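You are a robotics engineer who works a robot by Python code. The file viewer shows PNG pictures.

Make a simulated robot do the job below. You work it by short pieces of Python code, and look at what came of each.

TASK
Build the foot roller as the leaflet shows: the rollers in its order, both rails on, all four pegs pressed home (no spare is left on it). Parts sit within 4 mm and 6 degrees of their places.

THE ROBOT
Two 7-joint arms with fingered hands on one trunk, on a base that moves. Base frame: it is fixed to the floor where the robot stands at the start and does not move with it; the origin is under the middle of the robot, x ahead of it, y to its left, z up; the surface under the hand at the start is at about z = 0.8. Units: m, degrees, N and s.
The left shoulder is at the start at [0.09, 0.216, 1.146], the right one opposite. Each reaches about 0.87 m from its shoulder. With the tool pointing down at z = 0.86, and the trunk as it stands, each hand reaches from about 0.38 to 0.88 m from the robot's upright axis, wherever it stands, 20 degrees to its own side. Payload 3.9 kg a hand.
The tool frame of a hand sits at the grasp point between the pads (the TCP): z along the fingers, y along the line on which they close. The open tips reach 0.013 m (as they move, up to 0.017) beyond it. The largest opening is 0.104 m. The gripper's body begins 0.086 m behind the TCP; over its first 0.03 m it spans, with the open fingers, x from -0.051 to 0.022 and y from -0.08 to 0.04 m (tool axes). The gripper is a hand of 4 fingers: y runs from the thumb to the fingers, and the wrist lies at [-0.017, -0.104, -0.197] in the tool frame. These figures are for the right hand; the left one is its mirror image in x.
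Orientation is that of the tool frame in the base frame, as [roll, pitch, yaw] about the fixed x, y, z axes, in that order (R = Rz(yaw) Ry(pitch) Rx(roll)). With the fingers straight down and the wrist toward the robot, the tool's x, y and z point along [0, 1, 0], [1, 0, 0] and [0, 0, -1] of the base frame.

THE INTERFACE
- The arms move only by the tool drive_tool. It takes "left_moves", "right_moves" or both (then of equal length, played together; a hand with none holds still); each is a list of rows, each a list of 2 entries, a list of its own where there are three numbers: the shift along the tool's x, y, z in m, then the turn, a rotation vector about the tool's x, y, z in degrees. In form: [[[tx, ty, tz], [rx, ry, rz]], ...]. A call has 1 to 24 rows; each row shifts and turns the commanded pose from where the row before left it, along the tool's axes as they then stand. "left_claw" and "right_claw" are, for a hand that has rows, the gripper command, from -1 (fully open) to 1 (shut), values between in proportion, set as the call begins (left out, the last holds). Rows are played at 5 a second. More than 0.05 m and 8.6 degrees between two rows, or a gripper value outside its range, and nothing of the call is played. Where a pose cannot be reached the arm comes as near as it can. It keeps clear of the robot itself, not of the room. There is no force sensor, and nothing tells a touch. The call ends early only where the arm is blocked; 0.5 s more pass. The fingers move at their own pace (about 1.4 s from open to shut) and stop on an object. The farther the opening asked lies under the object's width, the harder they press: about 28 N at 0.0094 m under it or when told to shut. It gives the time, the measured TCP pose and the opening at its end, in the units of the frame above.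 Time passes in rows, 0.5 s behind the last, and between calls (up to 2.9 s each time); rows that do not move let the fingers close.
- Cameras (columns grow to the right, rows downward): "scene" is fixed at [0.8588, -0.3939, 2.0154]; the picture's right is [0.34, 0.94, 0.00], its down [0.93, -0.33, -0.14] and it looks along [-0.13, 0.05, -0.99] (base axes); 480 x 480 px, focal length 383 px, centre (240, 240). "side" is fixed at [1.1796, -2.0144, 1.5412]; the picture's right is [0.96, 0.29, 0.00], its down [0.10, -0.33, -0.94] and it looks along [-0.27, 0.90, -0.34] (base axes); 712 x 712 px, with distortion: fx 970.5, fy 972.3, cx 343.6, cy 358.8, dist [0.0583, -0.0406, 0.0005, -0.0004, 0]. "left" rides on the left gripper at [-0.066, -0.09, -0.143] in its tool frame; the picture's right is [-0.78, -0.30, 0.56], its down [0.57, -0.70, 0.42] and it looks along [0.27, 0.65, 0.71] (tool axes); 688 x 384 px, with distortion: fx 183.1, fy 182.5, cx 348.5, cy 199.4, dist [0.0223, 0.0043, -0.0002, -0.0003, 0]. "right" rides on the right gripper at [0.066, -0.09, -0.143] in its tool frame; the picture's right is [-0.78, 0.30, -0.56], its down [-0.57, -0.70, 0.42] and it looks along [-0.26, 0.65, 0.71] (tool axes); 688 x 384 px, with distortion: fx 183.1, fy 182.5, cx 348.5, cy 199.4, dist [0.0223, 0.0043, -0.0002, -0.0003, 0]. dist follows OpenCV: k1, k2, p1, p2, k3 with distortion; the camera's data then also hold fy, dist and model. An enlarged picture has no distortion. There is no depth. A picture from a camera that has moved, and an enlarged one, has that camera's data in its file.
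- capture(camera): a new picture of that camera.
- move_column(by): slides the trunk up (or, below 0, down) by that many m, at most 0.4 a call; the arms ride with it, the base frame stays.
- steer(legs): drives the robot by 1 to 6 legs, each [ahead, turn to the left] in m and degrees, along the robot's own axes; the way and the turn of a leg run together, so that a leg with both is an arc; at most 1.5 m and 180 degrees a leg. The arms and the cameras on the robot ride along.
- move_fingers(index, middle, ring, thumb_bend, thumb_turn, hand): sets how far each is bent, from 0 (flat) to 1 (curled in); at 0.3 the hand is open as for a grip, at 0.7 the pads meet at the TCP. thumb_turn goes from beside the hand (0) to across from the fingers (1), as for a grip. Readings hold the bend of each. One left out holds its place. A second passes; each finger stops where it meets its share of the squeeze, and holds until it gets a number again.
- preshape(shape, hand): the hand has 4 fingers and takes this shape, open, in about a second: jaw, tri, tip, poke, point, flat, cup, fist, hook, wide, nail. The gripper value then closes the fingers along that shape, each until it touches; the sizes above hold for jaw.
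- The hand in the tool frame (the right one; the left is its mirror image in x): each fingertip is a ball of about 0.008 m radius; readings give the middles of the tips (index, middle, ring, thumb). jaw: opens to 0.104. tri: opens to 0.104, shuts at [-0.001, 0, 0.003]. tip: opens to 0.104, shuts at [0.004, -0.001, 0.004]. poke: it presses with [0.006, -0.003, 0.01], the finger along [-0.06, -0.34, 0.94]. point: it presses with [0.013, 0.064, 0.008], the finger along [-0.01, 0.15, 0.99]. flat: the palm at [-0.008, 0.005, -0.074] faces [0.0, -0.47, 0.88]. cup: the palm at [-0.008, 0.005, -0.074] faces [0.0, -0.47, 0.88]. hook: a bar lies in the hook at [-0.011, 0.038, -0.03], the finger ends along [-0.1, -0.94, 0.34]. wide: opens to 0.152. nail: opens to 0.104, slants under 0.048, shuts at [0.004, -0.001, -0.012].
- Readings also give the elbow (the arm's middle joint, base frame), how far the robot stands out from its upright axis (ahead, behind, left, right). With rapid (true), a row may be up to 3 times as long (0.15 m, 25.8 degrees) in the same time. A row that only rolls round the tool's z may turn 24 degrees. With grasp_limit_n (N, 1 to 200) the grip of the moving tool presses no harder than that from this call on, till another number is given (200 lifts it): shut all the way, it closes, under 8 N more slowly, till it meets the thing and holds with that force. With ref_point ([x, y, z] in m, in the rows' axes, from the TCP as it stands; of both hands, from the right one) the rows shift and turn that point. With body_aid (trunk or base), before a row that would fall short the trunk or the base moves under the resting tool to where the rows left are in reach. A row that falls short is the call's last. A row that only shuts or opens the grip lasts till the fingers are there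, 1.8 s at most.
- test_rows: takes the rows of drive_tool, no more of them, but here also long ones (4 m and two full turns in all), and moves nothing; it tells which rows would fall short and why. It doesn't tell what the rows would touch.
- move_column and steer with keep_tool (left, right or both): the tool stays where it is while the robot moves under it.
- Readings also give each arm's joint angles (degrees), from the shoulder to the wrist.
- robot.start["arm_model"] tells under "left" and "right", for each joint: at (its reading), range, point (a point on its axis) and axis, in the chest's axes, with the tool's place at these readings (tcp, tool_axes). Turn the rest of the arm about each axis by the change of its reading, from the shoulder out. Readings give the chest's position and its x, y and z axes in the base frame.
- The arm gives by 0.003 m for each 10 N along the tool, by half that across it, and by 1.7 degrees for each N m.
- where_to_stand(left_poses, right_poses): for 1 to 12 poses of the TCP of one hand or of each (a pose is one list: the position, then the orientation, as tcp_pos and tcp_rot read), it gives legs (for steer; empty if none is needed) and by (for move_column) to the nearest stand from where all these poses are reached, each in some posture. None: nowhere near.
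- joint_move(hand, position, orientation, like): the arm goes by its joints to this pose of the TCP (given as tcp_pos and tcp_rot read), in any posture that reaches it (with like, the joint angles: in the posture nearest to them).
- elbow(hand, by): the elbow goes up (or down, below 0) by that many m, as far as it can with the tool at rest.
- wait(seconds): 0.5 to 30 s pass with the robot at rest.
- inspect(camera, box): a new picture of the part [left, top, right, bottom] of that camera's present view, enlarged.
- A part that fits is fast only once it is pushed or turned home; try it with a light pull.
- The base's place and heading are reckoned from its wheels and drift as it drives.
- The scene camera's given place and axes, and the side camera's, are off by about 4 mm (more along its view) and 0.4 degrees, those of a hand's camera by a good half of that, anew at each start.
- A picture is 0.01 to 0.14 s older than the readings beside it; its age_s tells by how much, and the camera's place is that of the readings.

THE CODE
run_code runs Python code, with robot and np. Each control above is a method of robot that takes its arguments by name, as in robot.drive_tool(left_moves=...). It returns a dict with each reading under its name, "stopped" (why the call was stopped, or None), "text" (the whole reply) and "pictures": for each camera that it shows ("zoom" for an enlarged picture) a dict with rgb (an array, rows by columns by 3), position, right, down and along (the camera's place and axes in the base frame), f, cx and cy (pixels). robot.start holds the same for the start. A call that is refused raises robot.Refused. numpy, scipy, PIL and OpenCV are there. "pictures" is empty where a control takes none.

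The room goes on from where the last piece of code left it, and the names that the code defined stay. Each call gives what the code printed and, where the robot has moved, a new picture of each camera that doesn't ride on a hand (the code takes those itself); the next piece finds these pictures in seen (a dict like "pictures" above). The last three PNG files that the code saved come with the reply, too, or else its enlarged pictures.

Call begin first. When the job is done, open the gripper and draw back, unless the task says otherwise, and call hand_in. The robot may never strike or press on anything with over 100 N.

Request:
begin()

```text
The code runs in /workdir/runs/start0.
time: 0.0
left_tcp_pos: [0.6051, -0.0394, 1.1142]
left_tcp_rot: [-180.0, 0.0, 90.0]
left_finger_gap: 0.1037
left_shape: jaw
left_bend: [0.3, 0.3, 0.3, 0.3, 0.98]
left_fingertips: [[-0.0125, 0.0585, 0.0026], [0.0107, 0.0604, 0.0036], [0.0355, 0.0593, 0.0004], [-0.0003, -0.0606, 0.0008]]
left_joint angles: [101.9, 40.5, -65.2, 76.4, -107.3, 86.7, -123.0]
left_elbow: [0.3586, 0.2835, 1.237]
right_tcp_pos: [0.3682, -0.4258, 1.0569]
right_tcp_rot: [179.9, 0.0, 90.1]
right_finger_gap: 0.1035
right_shape: jaw
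right_bend: [0.3, 0.3, 0.3, 0.3, 0.98]
right_fingertips: [[0.0122, 0.0587, 0.0031], [-0.011, 0.0601, 0.0032], [-0.0347, 0.059, 0.0004], [-0.0001, -0.0606, 0.0008]]
right_joint angles: [-47.5, 70.5, 71.3, 140.2, 90.0, -79.0, 23.2]
right_elbow: [-0.0497, -0.4894, 1.0979]
trunk travel left (down, up): [-0.575, 0.365]
robot x, y, heading: [0.0022, -0.0015, 0.0]
stands out: [0.682, 0.235, 0.351, 0.557]
chest position: [0.0006, 0.0008, 1.1222]
chest axes: [[1.0, 0.0, -0.0001], [0.0, 1.0, 0.0001], [0.0001, -0.0001, 1.0]]
at 0 s; pictures: scene, side
```

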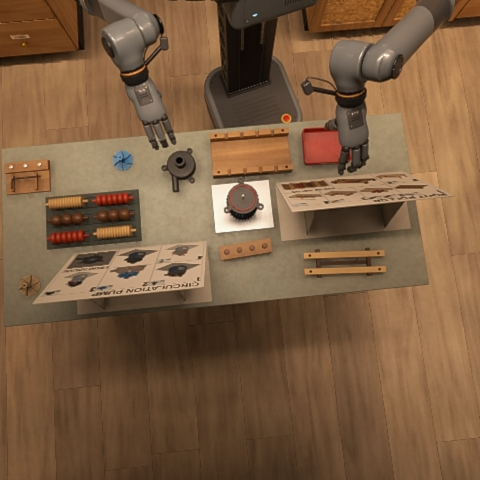

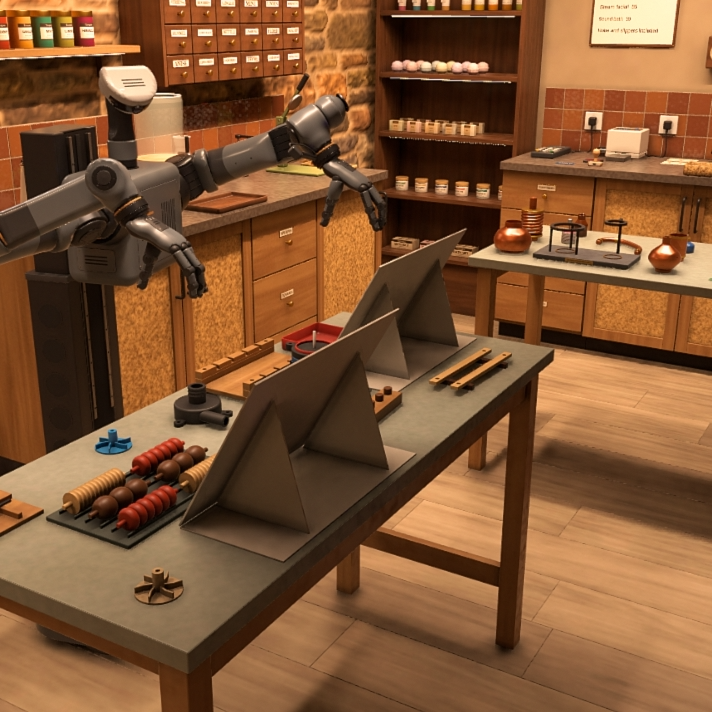

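```python
from PIL import Image
import cv2, json
def save(p,name):
    Image.fromarray(np.asarray(p['rgb']).astype(np.uint8)).save(name)
print(robot.start.keys())
print(robot.start['arm_model'])
r=robot.inspect(camera='scene',box=[0,100,240,340]); save(r['pictures']['zoom'],'a.png')
print({k:v for k,v in r['pictures']['zoom'].items() if k!='rgb'}, r['pictures']['zoom']['rgb'].shape)
r=robot.inspect(camera='scene',box=[200,90,460,330]); save(r['pictures']['zoom'],'b.png')
r=robot.capture(camera='left'); save(r['pictures']['left'],'c.png')
print(r['text'])
```

```text
dict_keys(['stopped', 'text', 'time', 'left_tcp_pos', 'left_tcp_rot', 'left_finger_gap', 'left_shape', 'left_bend', 'left_fingertips', 'left_joint angles', 'left_elbow', 'right_tcp_pos', 'right_tcp_rot', 'right_finger_gap', 'right_shape', 'right_bend', 'right_fingertips', 'right_joint angles', 'right_elbow', 'trunk travel left (down, up)', 'robot x, y, heading', 'stands out', 'chest position', 'chest axes', 'pictures', 'arm_model'])
{'left': {'at': [101.91, 40.5, -65.22, 76.4, -107.34, 86.66, -122.95], 'range': [[-66.0, 170.0], [-23.0, 147.0], [-147.0, 147.0], [2.0, 144.0], [-164.0, 164.0], [-115.0, 115.0], [-172.0, 172.0]], 'point': [[0.0698, 0.1537, 0.0001], [0.0899, 0.2159, 0.0237], [0.1679, 0.2438, 0.0496], [0.3577, 0.281, 0.1164], [0.433, 0.2056, 0.1541], [0.5004, -0.0221, 0.188], [0.5335, -0.0221, 0.1441]], 'axis': [[0.0, -0.9554, -0.2954], [-0.2066, -0.289, 0.9348], [-0.8986, -0.322, -0.2981], [0.3498, -0.1154, -0.9297], [-0.4688, 0.8376, -0.2804], [0.67, 0.5441, 0.5051], [-0.602, 0.0, 0.7985]], 'slides': [False, False, False, False, False, False, False], 'tcp': [0.6048, -0.0389, -0.0086], 'tool_axes': [[-0.0001, 1.0, -0.0001], [1.0, 0.0001, 0.0002], [0.0002, -0.0001, -1.0]]}, 'right': {'at': [-47.49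, 70.54, 71.32, 140.16, 89.99, -79.02, 23.15], 'range': [[-66.0, 170.0], [-23.0, 147.0], [-147.0, 147.0], [2.0, 144.0], [-164.0, 164.0], [-115.0, 115.0], [-172.0, 172.0]], 'point': [[0.0698, -0.1534, 0.0001], [0.0547, -0.2209, 0.0065], [0.0165, -0.2978, -0.0064], [-0.0494, -0.4907, -0.0235], [0.0511, -0.4759, 0.0262], [0.264, -0.4429, 0.1314], [0.2971, -0.4429, 0.0875]], 'axis': [[0.0, -0.9553, 0.2957], [-0.6759, 0.2179, 0.7041], [-0.44, -0.8857, -0.1482], [-0.4509, 0.0752, 0.8894], [0.8354, 0.3865, 0.3908], [0.3144, -0.9192, 0.2372], [0.6018, -0.0003, -0.7986]], 'slides': [False, False, False, False, False, False, False], 'tcp': [0.3685, -0.4262, -0.0652], 'tool_axes': [[-0.0004, 1.0, -0.0006], [1.0, 0.0004, 0.0], [0.0, -0.0006, -1.0]]}}
{'position': array([ 0.8588, -0.3939,  2.0154]), 'right': array([0.3356, 0.942 , 0.    ]), 'down': array([ 0.933 , -0.3324, -0.1382]), 'along': array([-0.1301,  0.0464, -0.9904]), 'f': 765.6, 'cx': 480.0, 'cy': 280.0, 'age_s': 0.07} (480, 480, 3)
taken
at 0 s; pictures: a.png, b.png, c.png
```

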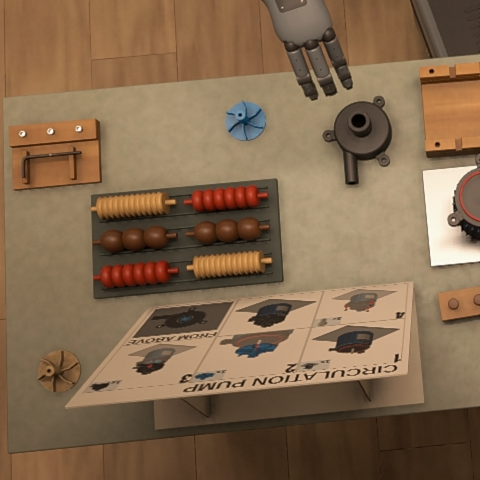

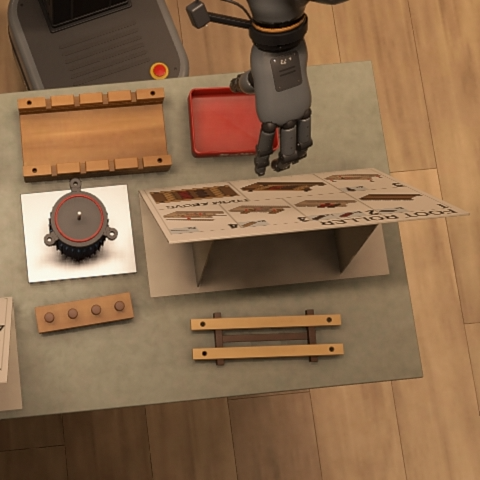

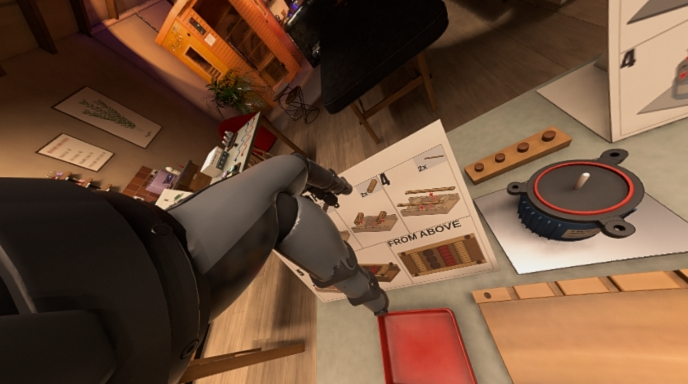

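```python
r=robot.inspect(camera='left',box=[320,120,520,320]); save(r['pictures']['zoom'],'a.png')
print({k:v for k,v in r['pictures']['zoom'].items() if k!='rgb'}, r['pictures']['zoom']['rgb'].shape)
r=robot.inspect(camera='scene',box=[270,160,460,220]); 
im=r['pictures']['zoom']['rgb']; print(im.shape); Image.fromarray(im[::-1,::-1]).resize((im.shape[1]*2,im.shape[0]*2),Image.LANCZOS).save('b.png')
r=robot.capture(camera='right'); save(r['pictures']['right'],'c.png')
print({k:v for k,v in r['pictures']['right'].items() if k!='rgb'})
```

```text
{'position': array([ 0.5156, -0.1062,  1.2549]), 'right': array([-0.2951, -0.775 , -0.5587]), 'down': array([-0.7002,  0.5734, -0.4255]), 'along': array([ 0.6501,  0.2656, -0.7119]), 'f': 351.8, 'cx': 210.0, 'cy': 152.1, 'age_s': 0.036} (382, 688, 3)
(480, 480, 3)
{'position': array([ 0.2783, -0.3595,  1.1996]), 'right': array([ 0.2964, -0.7762,  0.5565]), 'down': array([-0.702 , -0.5722, -0.4241]), 'along': array([ 0.6475, -0.2649, -0.7145]), 'f': 183.1, 'cx': 348.5, 'cy': 199.4, 'fy': 182.5, 'dist': array([ 0.0223,  0.0043, -0.0002, -0.0003,  0.    ]), 'model': 'radial', 'age_s': 0.043}
at 0 s; pictures: a.png, b.png, c.png
```

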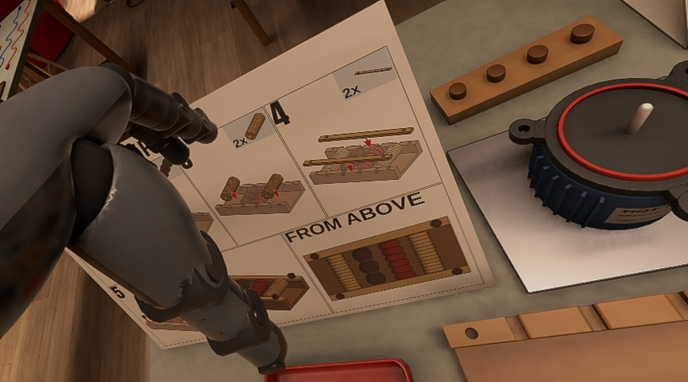

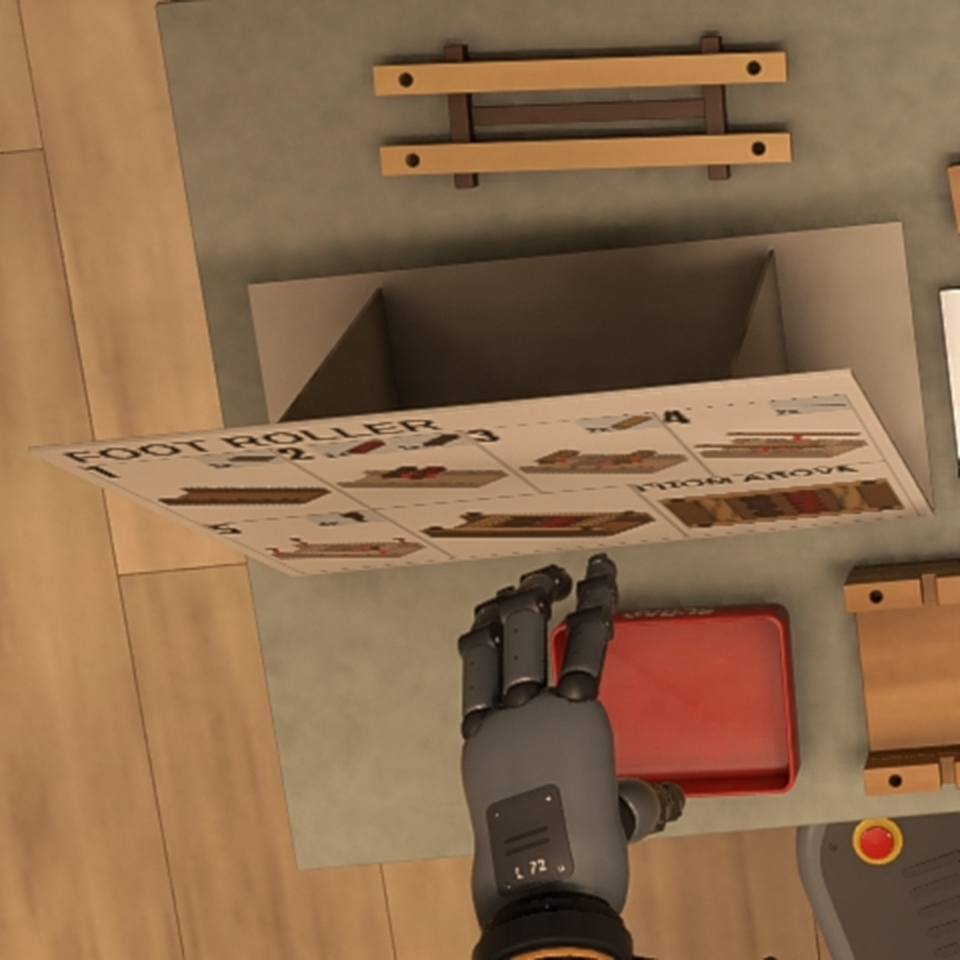

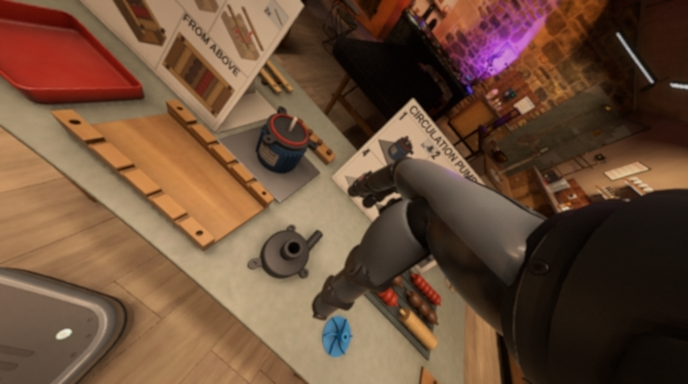

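```python
from scipy.spatial.transform import Rotation as Rot
np.set_printoptions(precision=4,suppress=True,linewidth=150)
def ray(p,u,v):
    if 'dist' in p and p['dist'] is not None:
        K=np.array([[p['f'],0,p['cx']],[0,p.get('fy',p['f']),p['cy']],[0,0,1.]])
        xy=cv2.undistortPoints(np.array([[[u,v]]],float),K,np.array(p['dist'],float))[0,0]
    else:
        xy=[(u-p['cx'])/p['f'],(v-p['cy'])/p.get('fy',p['f'])]
    d=np.array(p['along'])+xy[0]*np.array(p['right'])+xy[1]*np.array(p['down'])
    return np.array(p['position'],float),d/np.linalg.norm(d)
def onz(p,u,v,z):
    o,d=ray(p,u,v); return o+d*(z-o[2])/d[2]
def proj(p,X):
    X=np.atleast_2d(X)-np.array(p['position'])
    c=np.stack([X@np.array(p['right']),X@np.array(p['down']),X@np.array(p['along'])],1)
    x=c[:,0]/c[:,2]; y=c[:,1]/c[:,2]
    if 'dist' in p and p['dist'] is not None:
        k1,k2,p1,p2,k3=p['dist']; r2=x*x+y*y; s=1+k1*r2+k2*r2**2+k3*r2**3
        x,y=x*s+2*p1*x*y+p2*(r2+2*x*x), y*s+p1*(r2+2*y*y)+2*p2*x*y
    return np.stack([p['cx']+p['f']*x,p['cy']+p.get('fy',p['f'])*y],1)
def tri(obs):
    A=np.zeros((3,3));b=np.zeros(3); rs=[]
    for p,u,v in obs:
        o,d=ray(p,u,v); M=np.eye(3)-np.outer(d,d); A+=M; b+=M@o; rs.append((o,M))
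    X=np.linalg.solve(A,b)
    return X,[float(np.linalg.norm(M@(X-o))) for o,M in rs]
S=robot.start['pictures']['scene']; SD=robot.start['pictures']['side']
for n,(u,v) in dict(t1=(2,149),t2=(401,113),t3=(428,284),t4=(4,326),frame=(251,152),tray=(322,146),pegs=(245,249),rails=(345,262),rollers=(93,218),leafL=(277,183),leafR=(405,180),imp=(123,160),pump=(181,165),motor=(243,203)).items():
    print(n,onz(S,u,v,0.8))
print(tri([(S,428,284),(SD,553,349)]))
print(tri([(S,4,326),(SD,189,653)]))
print(tri([(S,455,196),(SD,466,229)]))
print(tri([(S,281,186),(SD,381,265)]))
print(tri([(S,34,303),(SD,254,363)]))
print(tri([(S,205,259),(SD,399,309)]))
```

```text
t1 [ 0.1473 -0.9781  0.8   ]
t2 [0.4747 0.3175 0.8   ]
t3 [1.0303 0.1748 0.8   ]
t4 [ 0.7072 -1.1186  0.8   ]
frame [ 0.4341 -0.2039  0.8   ]
tray [0.4937 0.0252 0.8   ]
pegs [ 0.7319 -0.3317  0.8   ]
rails [ 0.8778 -0.0461  0.8   ]
rollers [ 0.4721 -0.7604  0.8   ]
leafL [ 0.5623 -0.1596  0.8   ]
leafR [0.6936 0.2391 0.8   ]
imp [ 0.3182 -0.6114  0.8   ]
pump [ 0.3988 -0.4364  0.8   ]
motor [ 0.5881 -0.287   0.8   ]
(array([1.029 , 0.1786, 0.7906]), [0.0026345534808914707, 0.0026345534808918255])
(array([ 0.7094, -1.1166,  0.8019]), [0.0020169537105432585, 0.002016953710543228])
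(array([0.8076, 0.2113, 1.0532]), [0.0030260300736641224, 0.0030260300736640092])
(array([ 0.6723, -0.1981,  1.0646]), [0.03441844190070036, 0.034418441900700716])
(array([ 0.7104, -0.8677,  1.0875]), [0.004636368692913142, 0.00463636869291322])
(array([ 0.7757, -0.4427,  1.0509]), [0.027933841919490617, 0.027933841919490637])
at 0 s; pictures: none, as the robot has not moved
```

```python
ST=dict(robot.start)
def upd(r):
    for k,v in r.items():
        if k not in('pictures','text'): ST[k]=v
    return r
def RM(rpy): return Rot.from_euler('xyz',rpy,degrees=True).as_matrix()
def RPY(R): return Rot.from_matrix(R).as_euler('xyz',degrees=True)
def pose(h): return np.array(ST[h+'_tcp_pos'],float),RM(ST[h+'_tcp_rot'])
def Rz(a): return Rot.from_euler('z',a,degrees=True).as_matrix()
def Rax(ax,a): ax=np.array(ax,float); return Rot.from_rotvec(ax/np.linalg.norm(ax)*np.radians(a)).as_matrix()
RD=np.array([[0,1,0],[1,0,0],[0,0,-1.]]).T
def rows_to(p0,R0,p1,R1,step=0.03,astep=6,nmin=1):
    rv=Rot.from_matrix(R0.T@R1).as_rotvec()
    n=int(max(nmin,np.ceil(np.linalg.norm(p1-p0)/step),np.ceil(np.degrees(np.linalg.norm(rv))/astep)))
    rows=[];R=R0
    for i in range(n):
        rows.append([(R.T@(p1-p0)/n).tolist(),np.degrees(rv/n).tolist()])
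        R=R@Rot.from_rotvec(rv/n).as_matrix()
    return rows
def path_rows(h,wps,step=0.03,astep=6,start=None):
    p,R=pose(h) if start is None else start; rows=[]
    for w in wps:
        p1=p if w[0] is None else np.array(w[0],float); R1=R if w[1] is None else w[1]
        rows+=rows_to(p,R,p1,R1,w[2] if len(w)>2 else step,astep); p,R=p1,R1
    return rows,p,R
def show(h):
    print(h,'t',ST['time'],np.array(ST[h+'_tcp_pos']),np.array(ST[h+'_tcp_rot']),'gap',ST[h+'_finger_gap'],'q',ST[h+'_joint angles'],'el',ST[h+'_elbow'],'stop',ST['stopped'])
def go(h,wps,step=0.03,astep=6,claw=None,quiet=False,**kw):
    rows,p,R=path_rows(h,wps,step,astep)
    for i in range(0,len(rows),24):
        a={h+'_moves':rows[i:i+24]}
        if claw is not None: a[h+'_claw']=claw
        r=upd(robot.drive_tool(**a,**kw))
        if r['stopped']: print('STOPPED',r['stopped']); break
    pm,Rm=pose(h)
    e=pm-p; ea=np.degrees(Rot.from_matrix(Rm@R.T).as_rotvec())
    if not quiet: show(h); print('  err',e,ea)
    return r
def test(h,wps,start=None):
    p,R=pose(h); rows=[]
    for w in wps:
        p1=p if w[0] is None else np.array(w[0],float); R1=R if w[1] is None else w[1]
        rows+=rows_to(p,R,p1,R1,10,170); p,R=p1,R1
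    r=robot.test_rows(**{h+'_moves':rows}); print(r['text']); return r
def cap(c,name=None):
    p=robot.capture(camera=c)['pictures'][c]
    if name: save(p,name)
    return p
def zoom(c,box,name=None,scale=1):
    p=robot.inspect(camera=c,box=[int(round(b)) for b in box])['pictures']['zoom']
    if name:
        im=Image.fromarray(np.asarray(p['rgb']).astype(np.uint8))
        if scale!=1: im=im.resize((int(im.width*scale),int(im.height*scale)),Image.LANCZOS)
        im.save(name)
    return p
test('left',[([0.52,0.25,1.12],RD)])
r=go('left',[([0.52,0.25,1.12],RD)])
print(r['text'])
L=cap('left','a.png')
```

```text
every row is in reach
left fingertips at the last pose, as now bent (base frame): [[0.579, 0.238, 1.116], [0.58, 0.261, 1.115], [0.58, 0.285, 1.119], [0.46, 0.25, 1.118]]
left t 2.7 [0.5206 0.2503 1.1194] [179.9   0.   90. ] gap 0.1037 q [80.8, 97.1, -53.7, 108.8, -88.0, 76.3, -144.8] el [0.1653, 0.4838, 1.2251] stop None
  err [ 0.0006  0.0003 -0.0006] [-0.  -0.1 -0. ]
time: 2.7
left_tcp_pos: [0.5206, 0.2503, 1.1194]
left_tcp_rot: [179.9, 0.0, 90.0]
left_finger_gap: 0.1037
left_shape: jaw
left_bend: [0.3, 0.3, 0.3, 0.3, 0.98]
left_fingertips: [[-0.0125, 0.0585, 0.0026], [0.0107, 0.0604, 0.0036], [0.0355, 0.0593, 0.0004], [-0.0003, -0.0606, 0.0008]]
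left_joint angles: [80.8, 97.1, -53.7, 108.8, -88.0, 76.3, -144.8]
left_elbow: [0.1653, 0.4838, 1.2251]
right_tcp_pos: [0.3679, -0.4255, 1.0572]
right_tcp_rot: [179.9, 0.0, 90.1]
right_finger_gap: 0.1035
right_shape: jaw
right_bend: [0.3, 0.3, 0.3, 0.3, 0.98]
right_fingertips: [[0.0122, 0.0587, 0.0031], [-0.011, 0.0601, 0.0032], [-0.0347, 0.059, 0.0004], [-0.0001, -0.0606, 0.0008]]
right_joint angles: [-47.5, 70.6, 71.3, 140.1, 90.0, -79.0, 23.1]
right_elbow: [-0.0497, -0.4894, 1.0979]
left joints allow a turn about the tool's z of: [20.0, -140.0]
trunk travel left (down, up): [-0.575, 0.365]
robot x, y, heading: [0.0022, -0.0015, 0.0]
stands out: [0.597, 0.235, 0.557, 0.556]
chest position: [0.0001, 0.0013, 1.1222]
chest axes: [[1.0, 0.0001, 0.0003], [-0.0001, 1.0, -0.0003], [-0.0003, 0.0003, 1.0]]
at 3 s; pictures: scene, side, a.png
```

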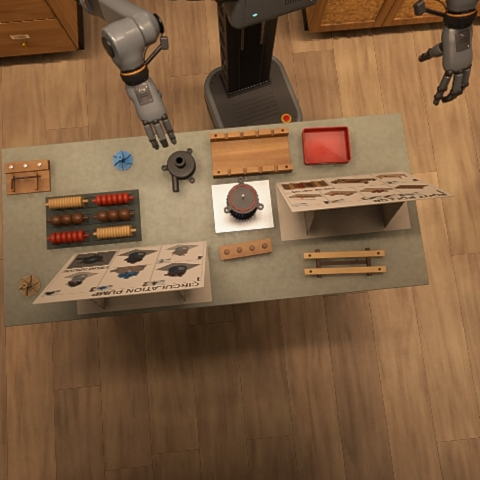

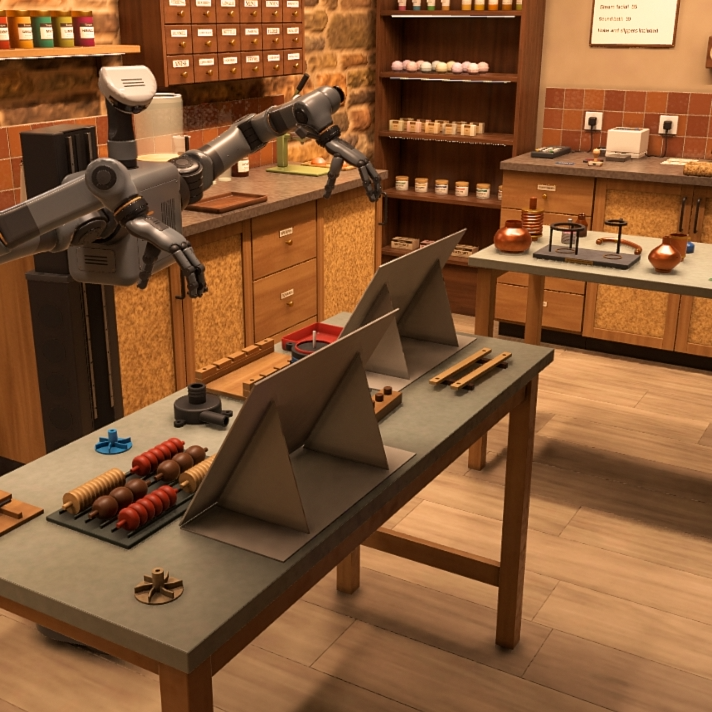

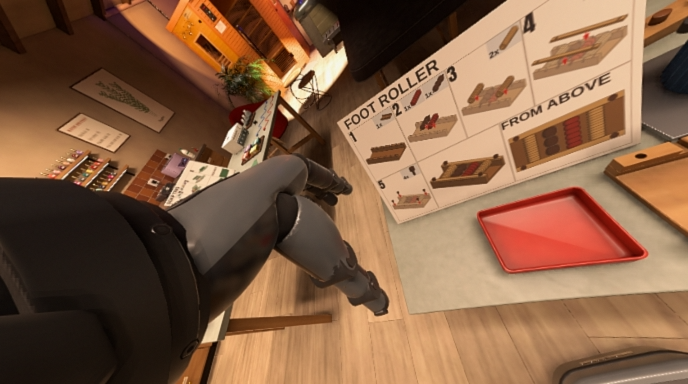

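```python
z=zoom('left',[335,60,475,230],'a.png',1.5)
z=zoom('left',[440,0,650,130],'b.png',1.5)
z=zoom('left',[490,70,650,190],'c.png',1.5)
```

```text
at 3 s; pictures: a.png, b.png, c.png
```

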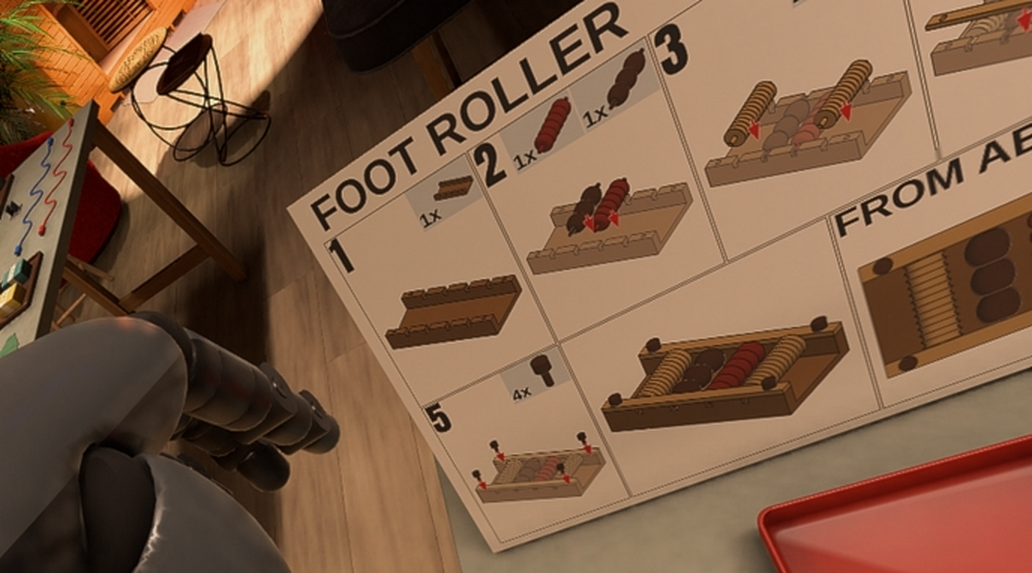

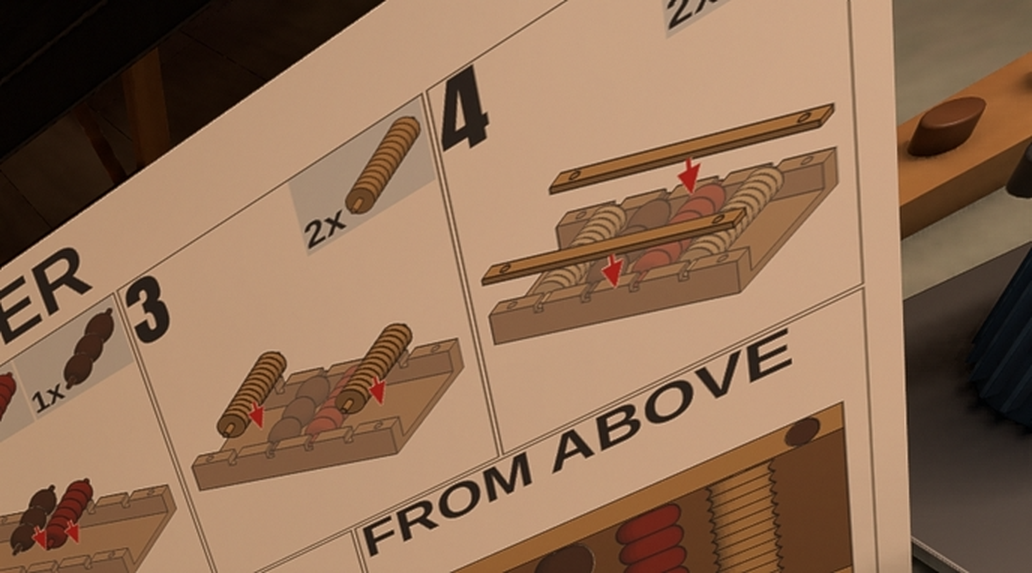

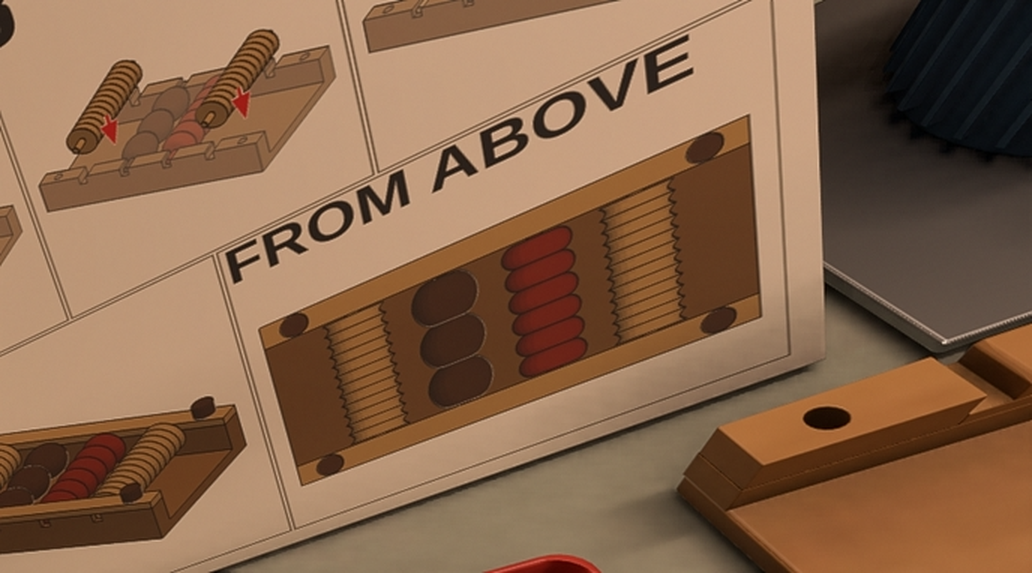

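```python
Zf=zoom('scene',[205,112,295,202],'a.png',2)
Zr=zoom('scene',[43,170,145,272],'b.png',2)
Zp=zoom('scene',[205,210,285,290],'c.png',2)
```

```text
at 3 s; pictures: a.png, b.png, c.png
```

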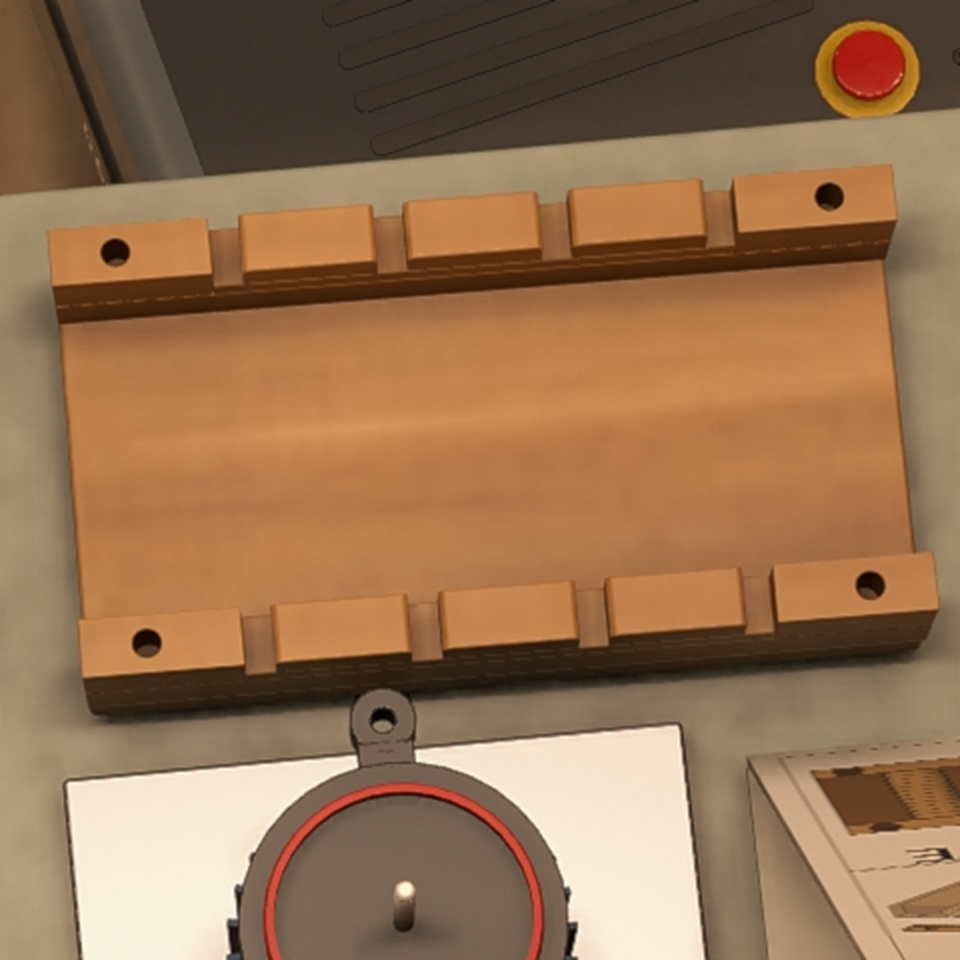

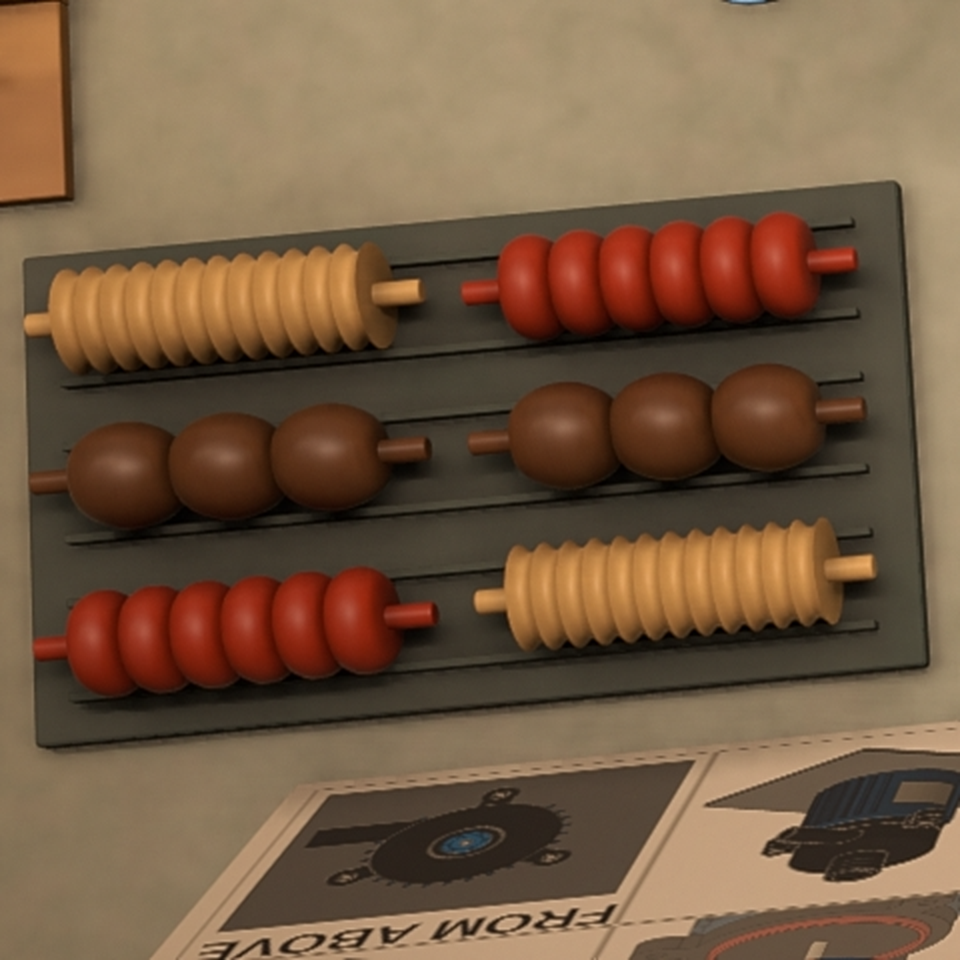

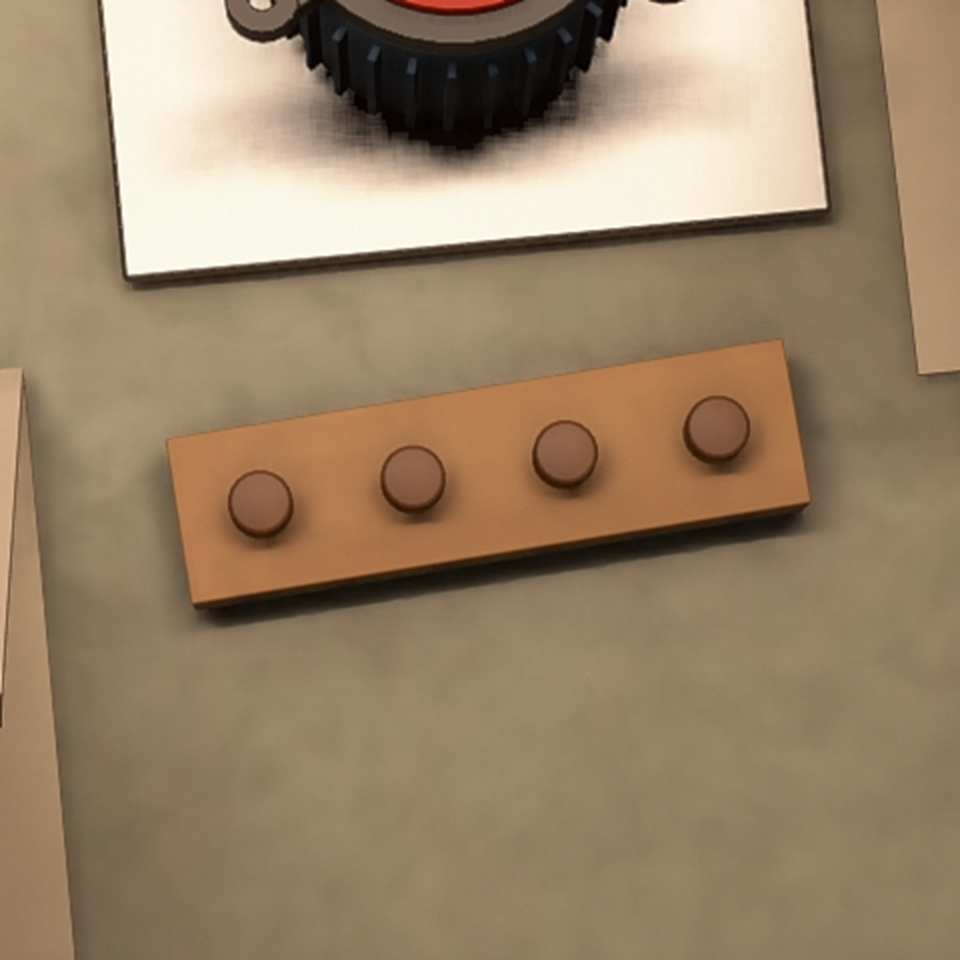

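```python
Sf=zoom('side',[185,305,305,425],'a.png',1.4)
Sr=zoom('side',[40,400,220,580],'b.png',1.4)
Sp=zoom('side',[365,300,525,460],'c.png',1.4)
for p in (Sf,Sr,Sp,Zf,Zr,Zp): print(p['rgb'].shape,p['f'],p['cx'],p['cy'])
```

```text
(712, 712, 3) 5767.6 941.1 319.3
(712, 712, 3) 3861.1 1201.2 -162.7
(712, 712, 3) 4327.2 -95.7 261.6
(480, 480, 3) 2041.5 186.7 682.7
(480, 480, 3) 1801.3 927.1 329.4
(480, 480, 3) 2296.7 210.0 180.0
at 3 s; pictures: a.png, b.png, c.png
```

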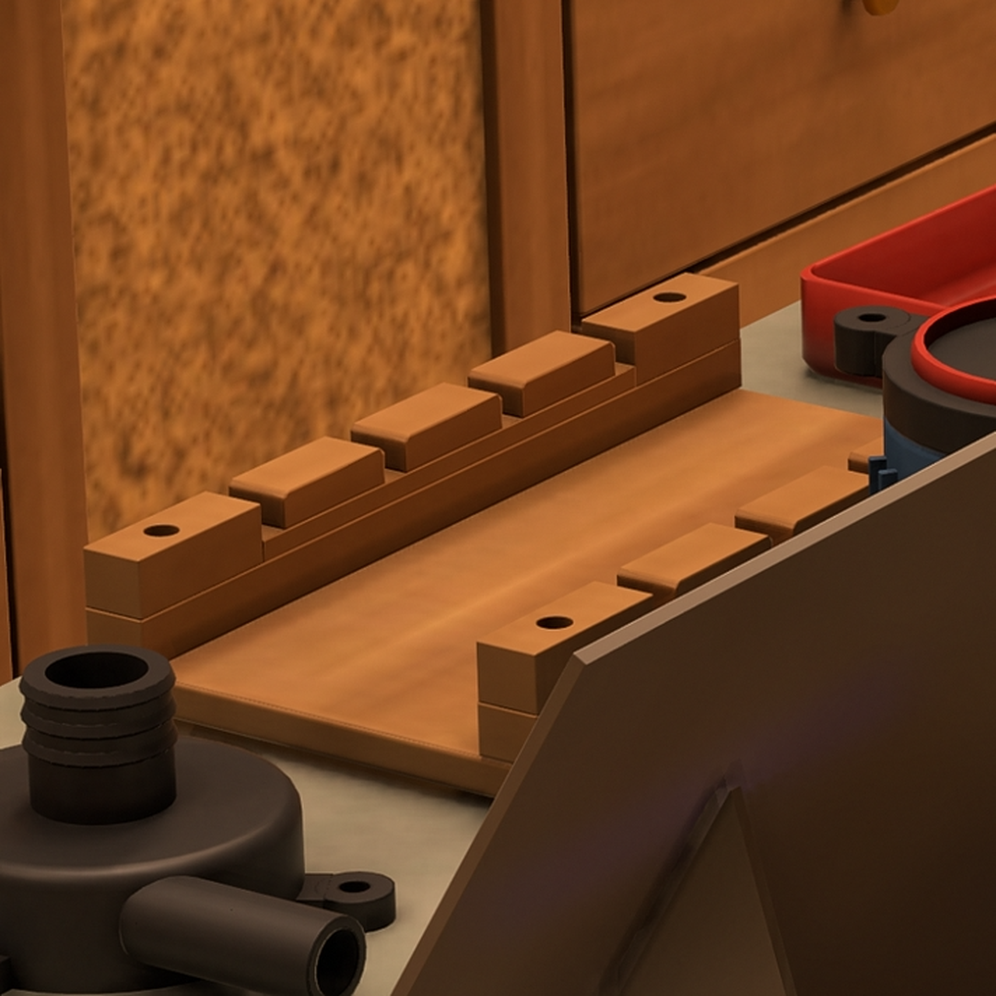

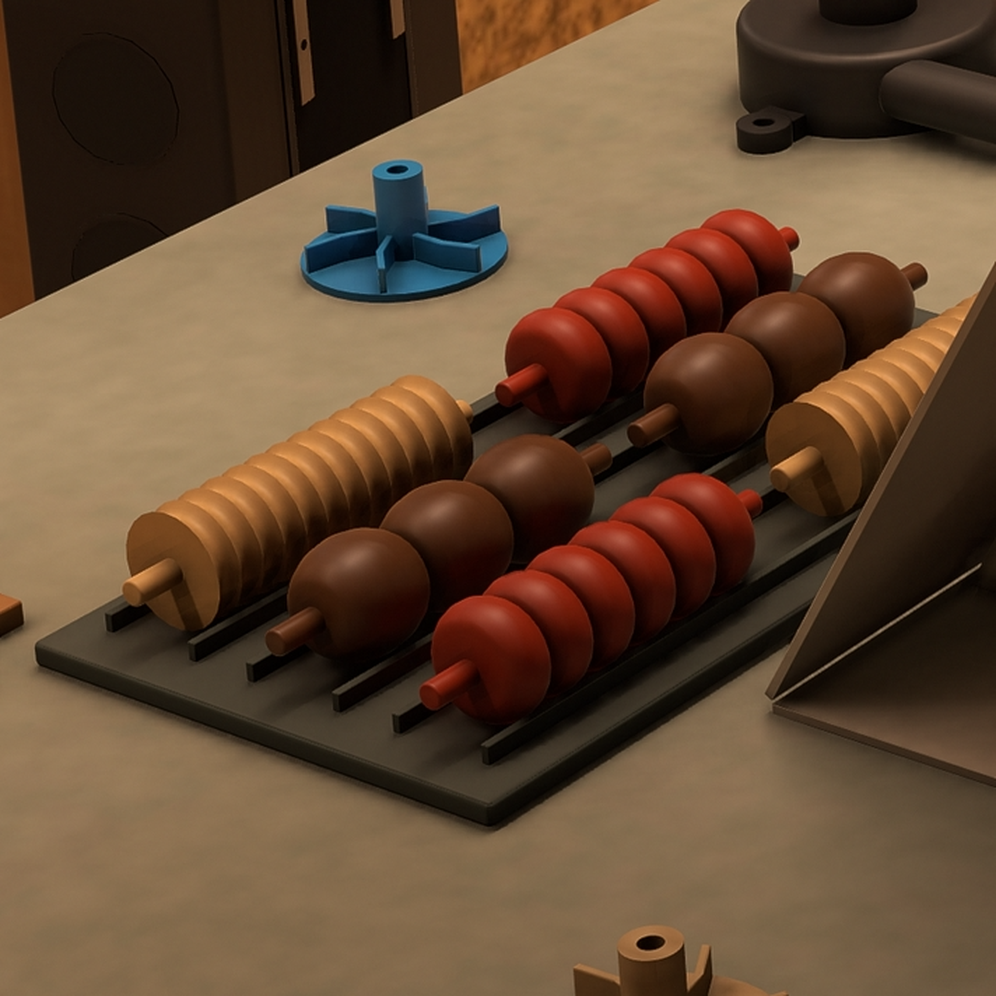

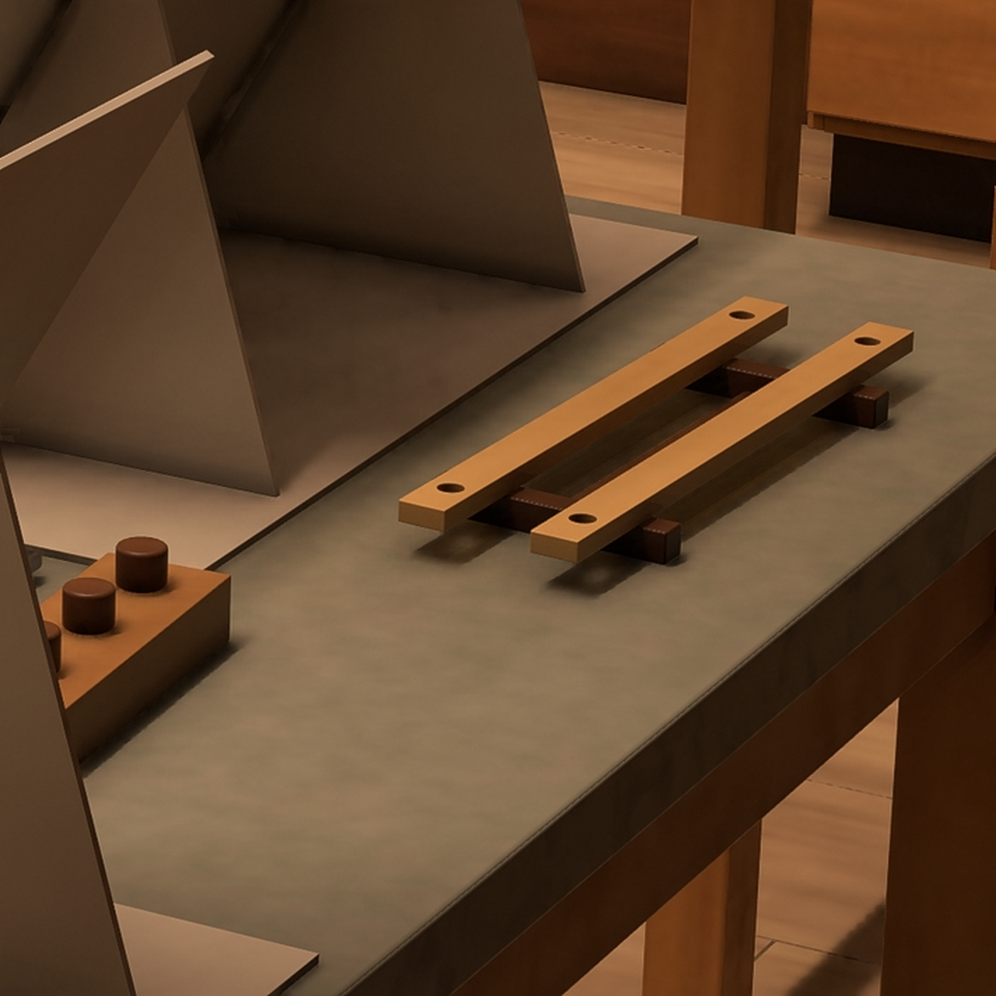

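```python
Zl=zoom('scene',[298,218,392,312],'a.png',2)
def T2(a,ua,va,sa,b,ub,vb,sb,n=''):
    X,e=tri([(a,ua/sa,va/sa),(b,ub/sb,vb/sb)]); print(n,X,np.round(e[0],4)); return X
k=996/712
hNR=T2(Zf,115,252,2,Sf,161,530,k,'hole near right')
hNL=T2(Zf,829,196,2,Sf,670,297,k,'hole near left')
hFR=T2(Zf,147,642,2,Sf,554,623,k,'hole far right')
print('hFL',onz(Zf,870/2,585/2,hNL[2]))
print(np.linalg.norm(hNR-hNL),np.linalg.norm(hNR-hFR))
T2(Zf,49,230,2,Sf,84,548,k,'corner')
T2(Zf,53,287,2,Sf,139,561,k,'corner')
T2(Zf,896,220,2,Sf,738,283,k,'corner')
T2(Zf,885,260,2,Sf,741,388,k,'floor corner')
print('rollers')
T2(Zr,26,325,2,Sr,132,593,k,'tan1 R end')
T2(Zr,31,483,2,Sr,275,642,k,'brown R end')
T2(Zr,35,649,2,Sr,430,696,k,'red R end')
T2(Zr,463,293,2,Sr,505,394,k,'red2 R end')
T2(Zr,470,443,2,Sr,637,434,k,'brown2 R end')
T2(Zr,476,602,2,Sr,780,478,k,'tan2 R end')
T2(Zr,38,744,2,Sr,492,808,k,'mat corner')
T2(Zr,24,258,2,Sr,35,645,k,'mat corner')
print('pegs')
T2(Zp,717,427,2,Sp,142,546,k,'peg4')
T2(Zp,565,452,2,Sp,89,586,k,'peg3')
T2(Zp,810,502,2,Sp,230,575,k,'block corner')
```

```text
hole near right [ 0.3587 -0.2981  0.8389] 0.0009
hole near left [ 0.4132 -0.088   0.8368] 0.0005
hole far right [ 0.4767 -0.3292  0.8386] 0.0004
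hFL [ 0.5316 -0.1194  0.8368]
0.21703903006099953 0.1220160742505122
corner [ 0.3453 -0.3145  0.8386] 0.001
corner [ 0.3626 -0.3194  0.8387] 0.0007
corner [ 0.4269 -0.0716  0.8367] 0.0002
floor corner [ 0.4268 -0.0711  0.8062] 0.0002
rollers
tan1 R end [ 0.391  -0.8799  0.8275] 0.0022
brown R end [ 0.4434 -0.8931  0.8276] 0.0018
red R end [ 0.498  -0.9071  0.8276] 0.0017
red2 R end [ 0.4288 -0.7387  0.8259] 0.0017
brown2 R end [ 0.4788 -0.7514  0.8261] 0.0013
tan2 R end [ 0.5312 -0.765   0.8263] 0.0011
mat corner [ 0.5235 -0.9235  0.8076] 0.0017
mat corner [ 0.36   -0.8824  0.8077] 0.0021
pegs
peg4 [ 0.7448 -0.2718  0.8309] 0.0009
peg3 [ 0.7378 -0.3113  0.8316] 0.0009
block corner [ 0.7699 -0.2543  0.8172] 0.0012
at 3 s; pictures: a.png
```

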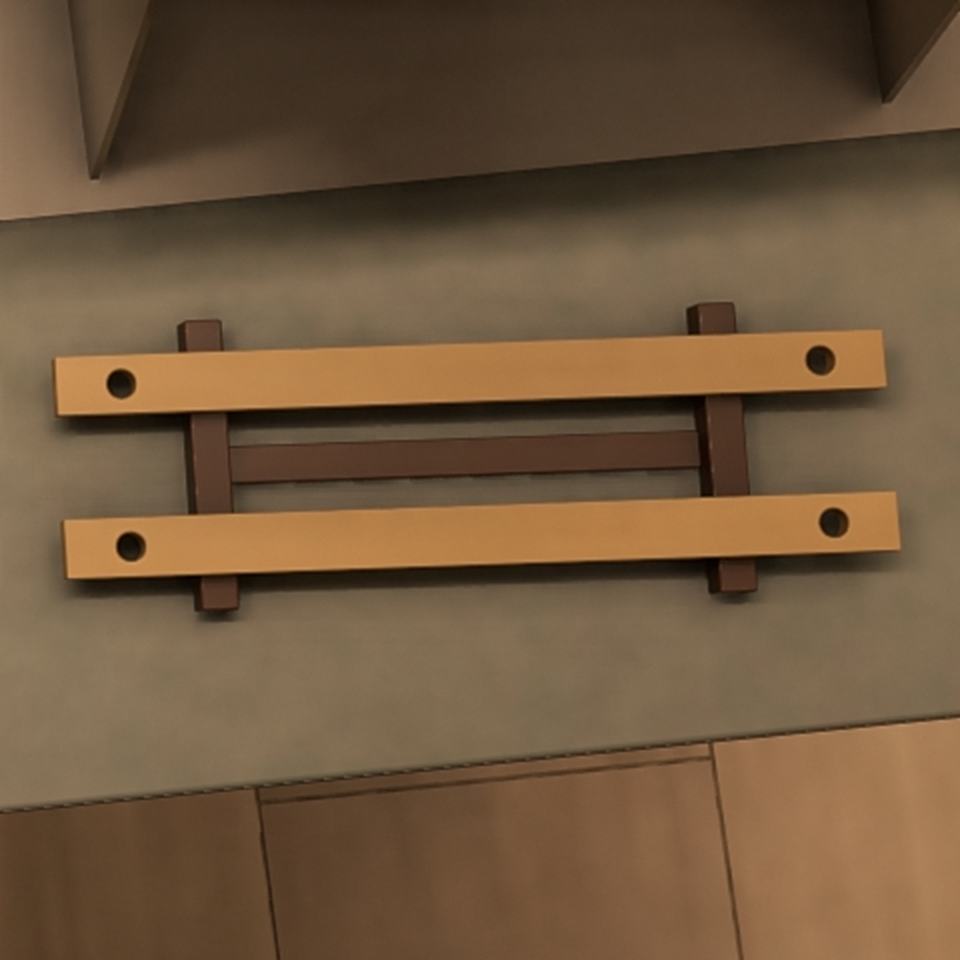

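```python
a=T2(Zl,121,383,2,Sp,451,488,k,'rail near R hole')
b=T2(Zl,820,360,2,Sp,742,315,k,'rail near L hole')
c=T2(Zl,131,546,2,Sp,582,518,k,'rail far R hole')
d=T2(Zl,834,522,2,Sp,867,341,k,'rail far L hole')
print(np.linalg.norm(a-b),np.linalg.norm(c-d),np.linalg.norm(a-c))
T2(Zl,55,358,2,Sp,399,501,k,'rail corner')
T2(Zl,58,415,2,Sp,443,511,k,'rail corner')
T2(Zl,240,608,2,Sp,680,523,k,'rest corner')
T2(Zl,94,179,2,Sp,277,495,k,'leaf foot')
T2(Zl,887,101,2,Sp,583,291,k,'leaf foot')
A1=zoom('scene',[265,160,465,260],'a.png',2)
A2=zoom('side',[340,215,480,355],'b.png',1.4)
A3=zoom('scene',[20,180,230,330],'c.png',2)
```

```text
rail near R hole [ 0.8201 -0.1469  0.8132] 0.0013
rail near L hole [0.8854 0.0596 0.8117] 0.0018
rail far R hole [ 0.8676 -0.1622  0.8135] 0.0017
rail far L hole [0.933  0.0444 0.8119] 0.002
0.21655840456745287 0.21664979266354703 0.049950693813421126
rail corner [ 0.8059 -0.1633  0.813 ] 0.0013
rail corner [ 0.8224 -0.1689  0.8134] 0.0017
rest corner [ 0.8964 -0.1359  0.8052] 0.002
leaf foot [ 0.7564 -0.1283  0.7966] 0.0013
leaf foot [0.8169 0.1176 0.7946] 0.0016
at 3 s; pictures: a.png, b.png, c.png
```

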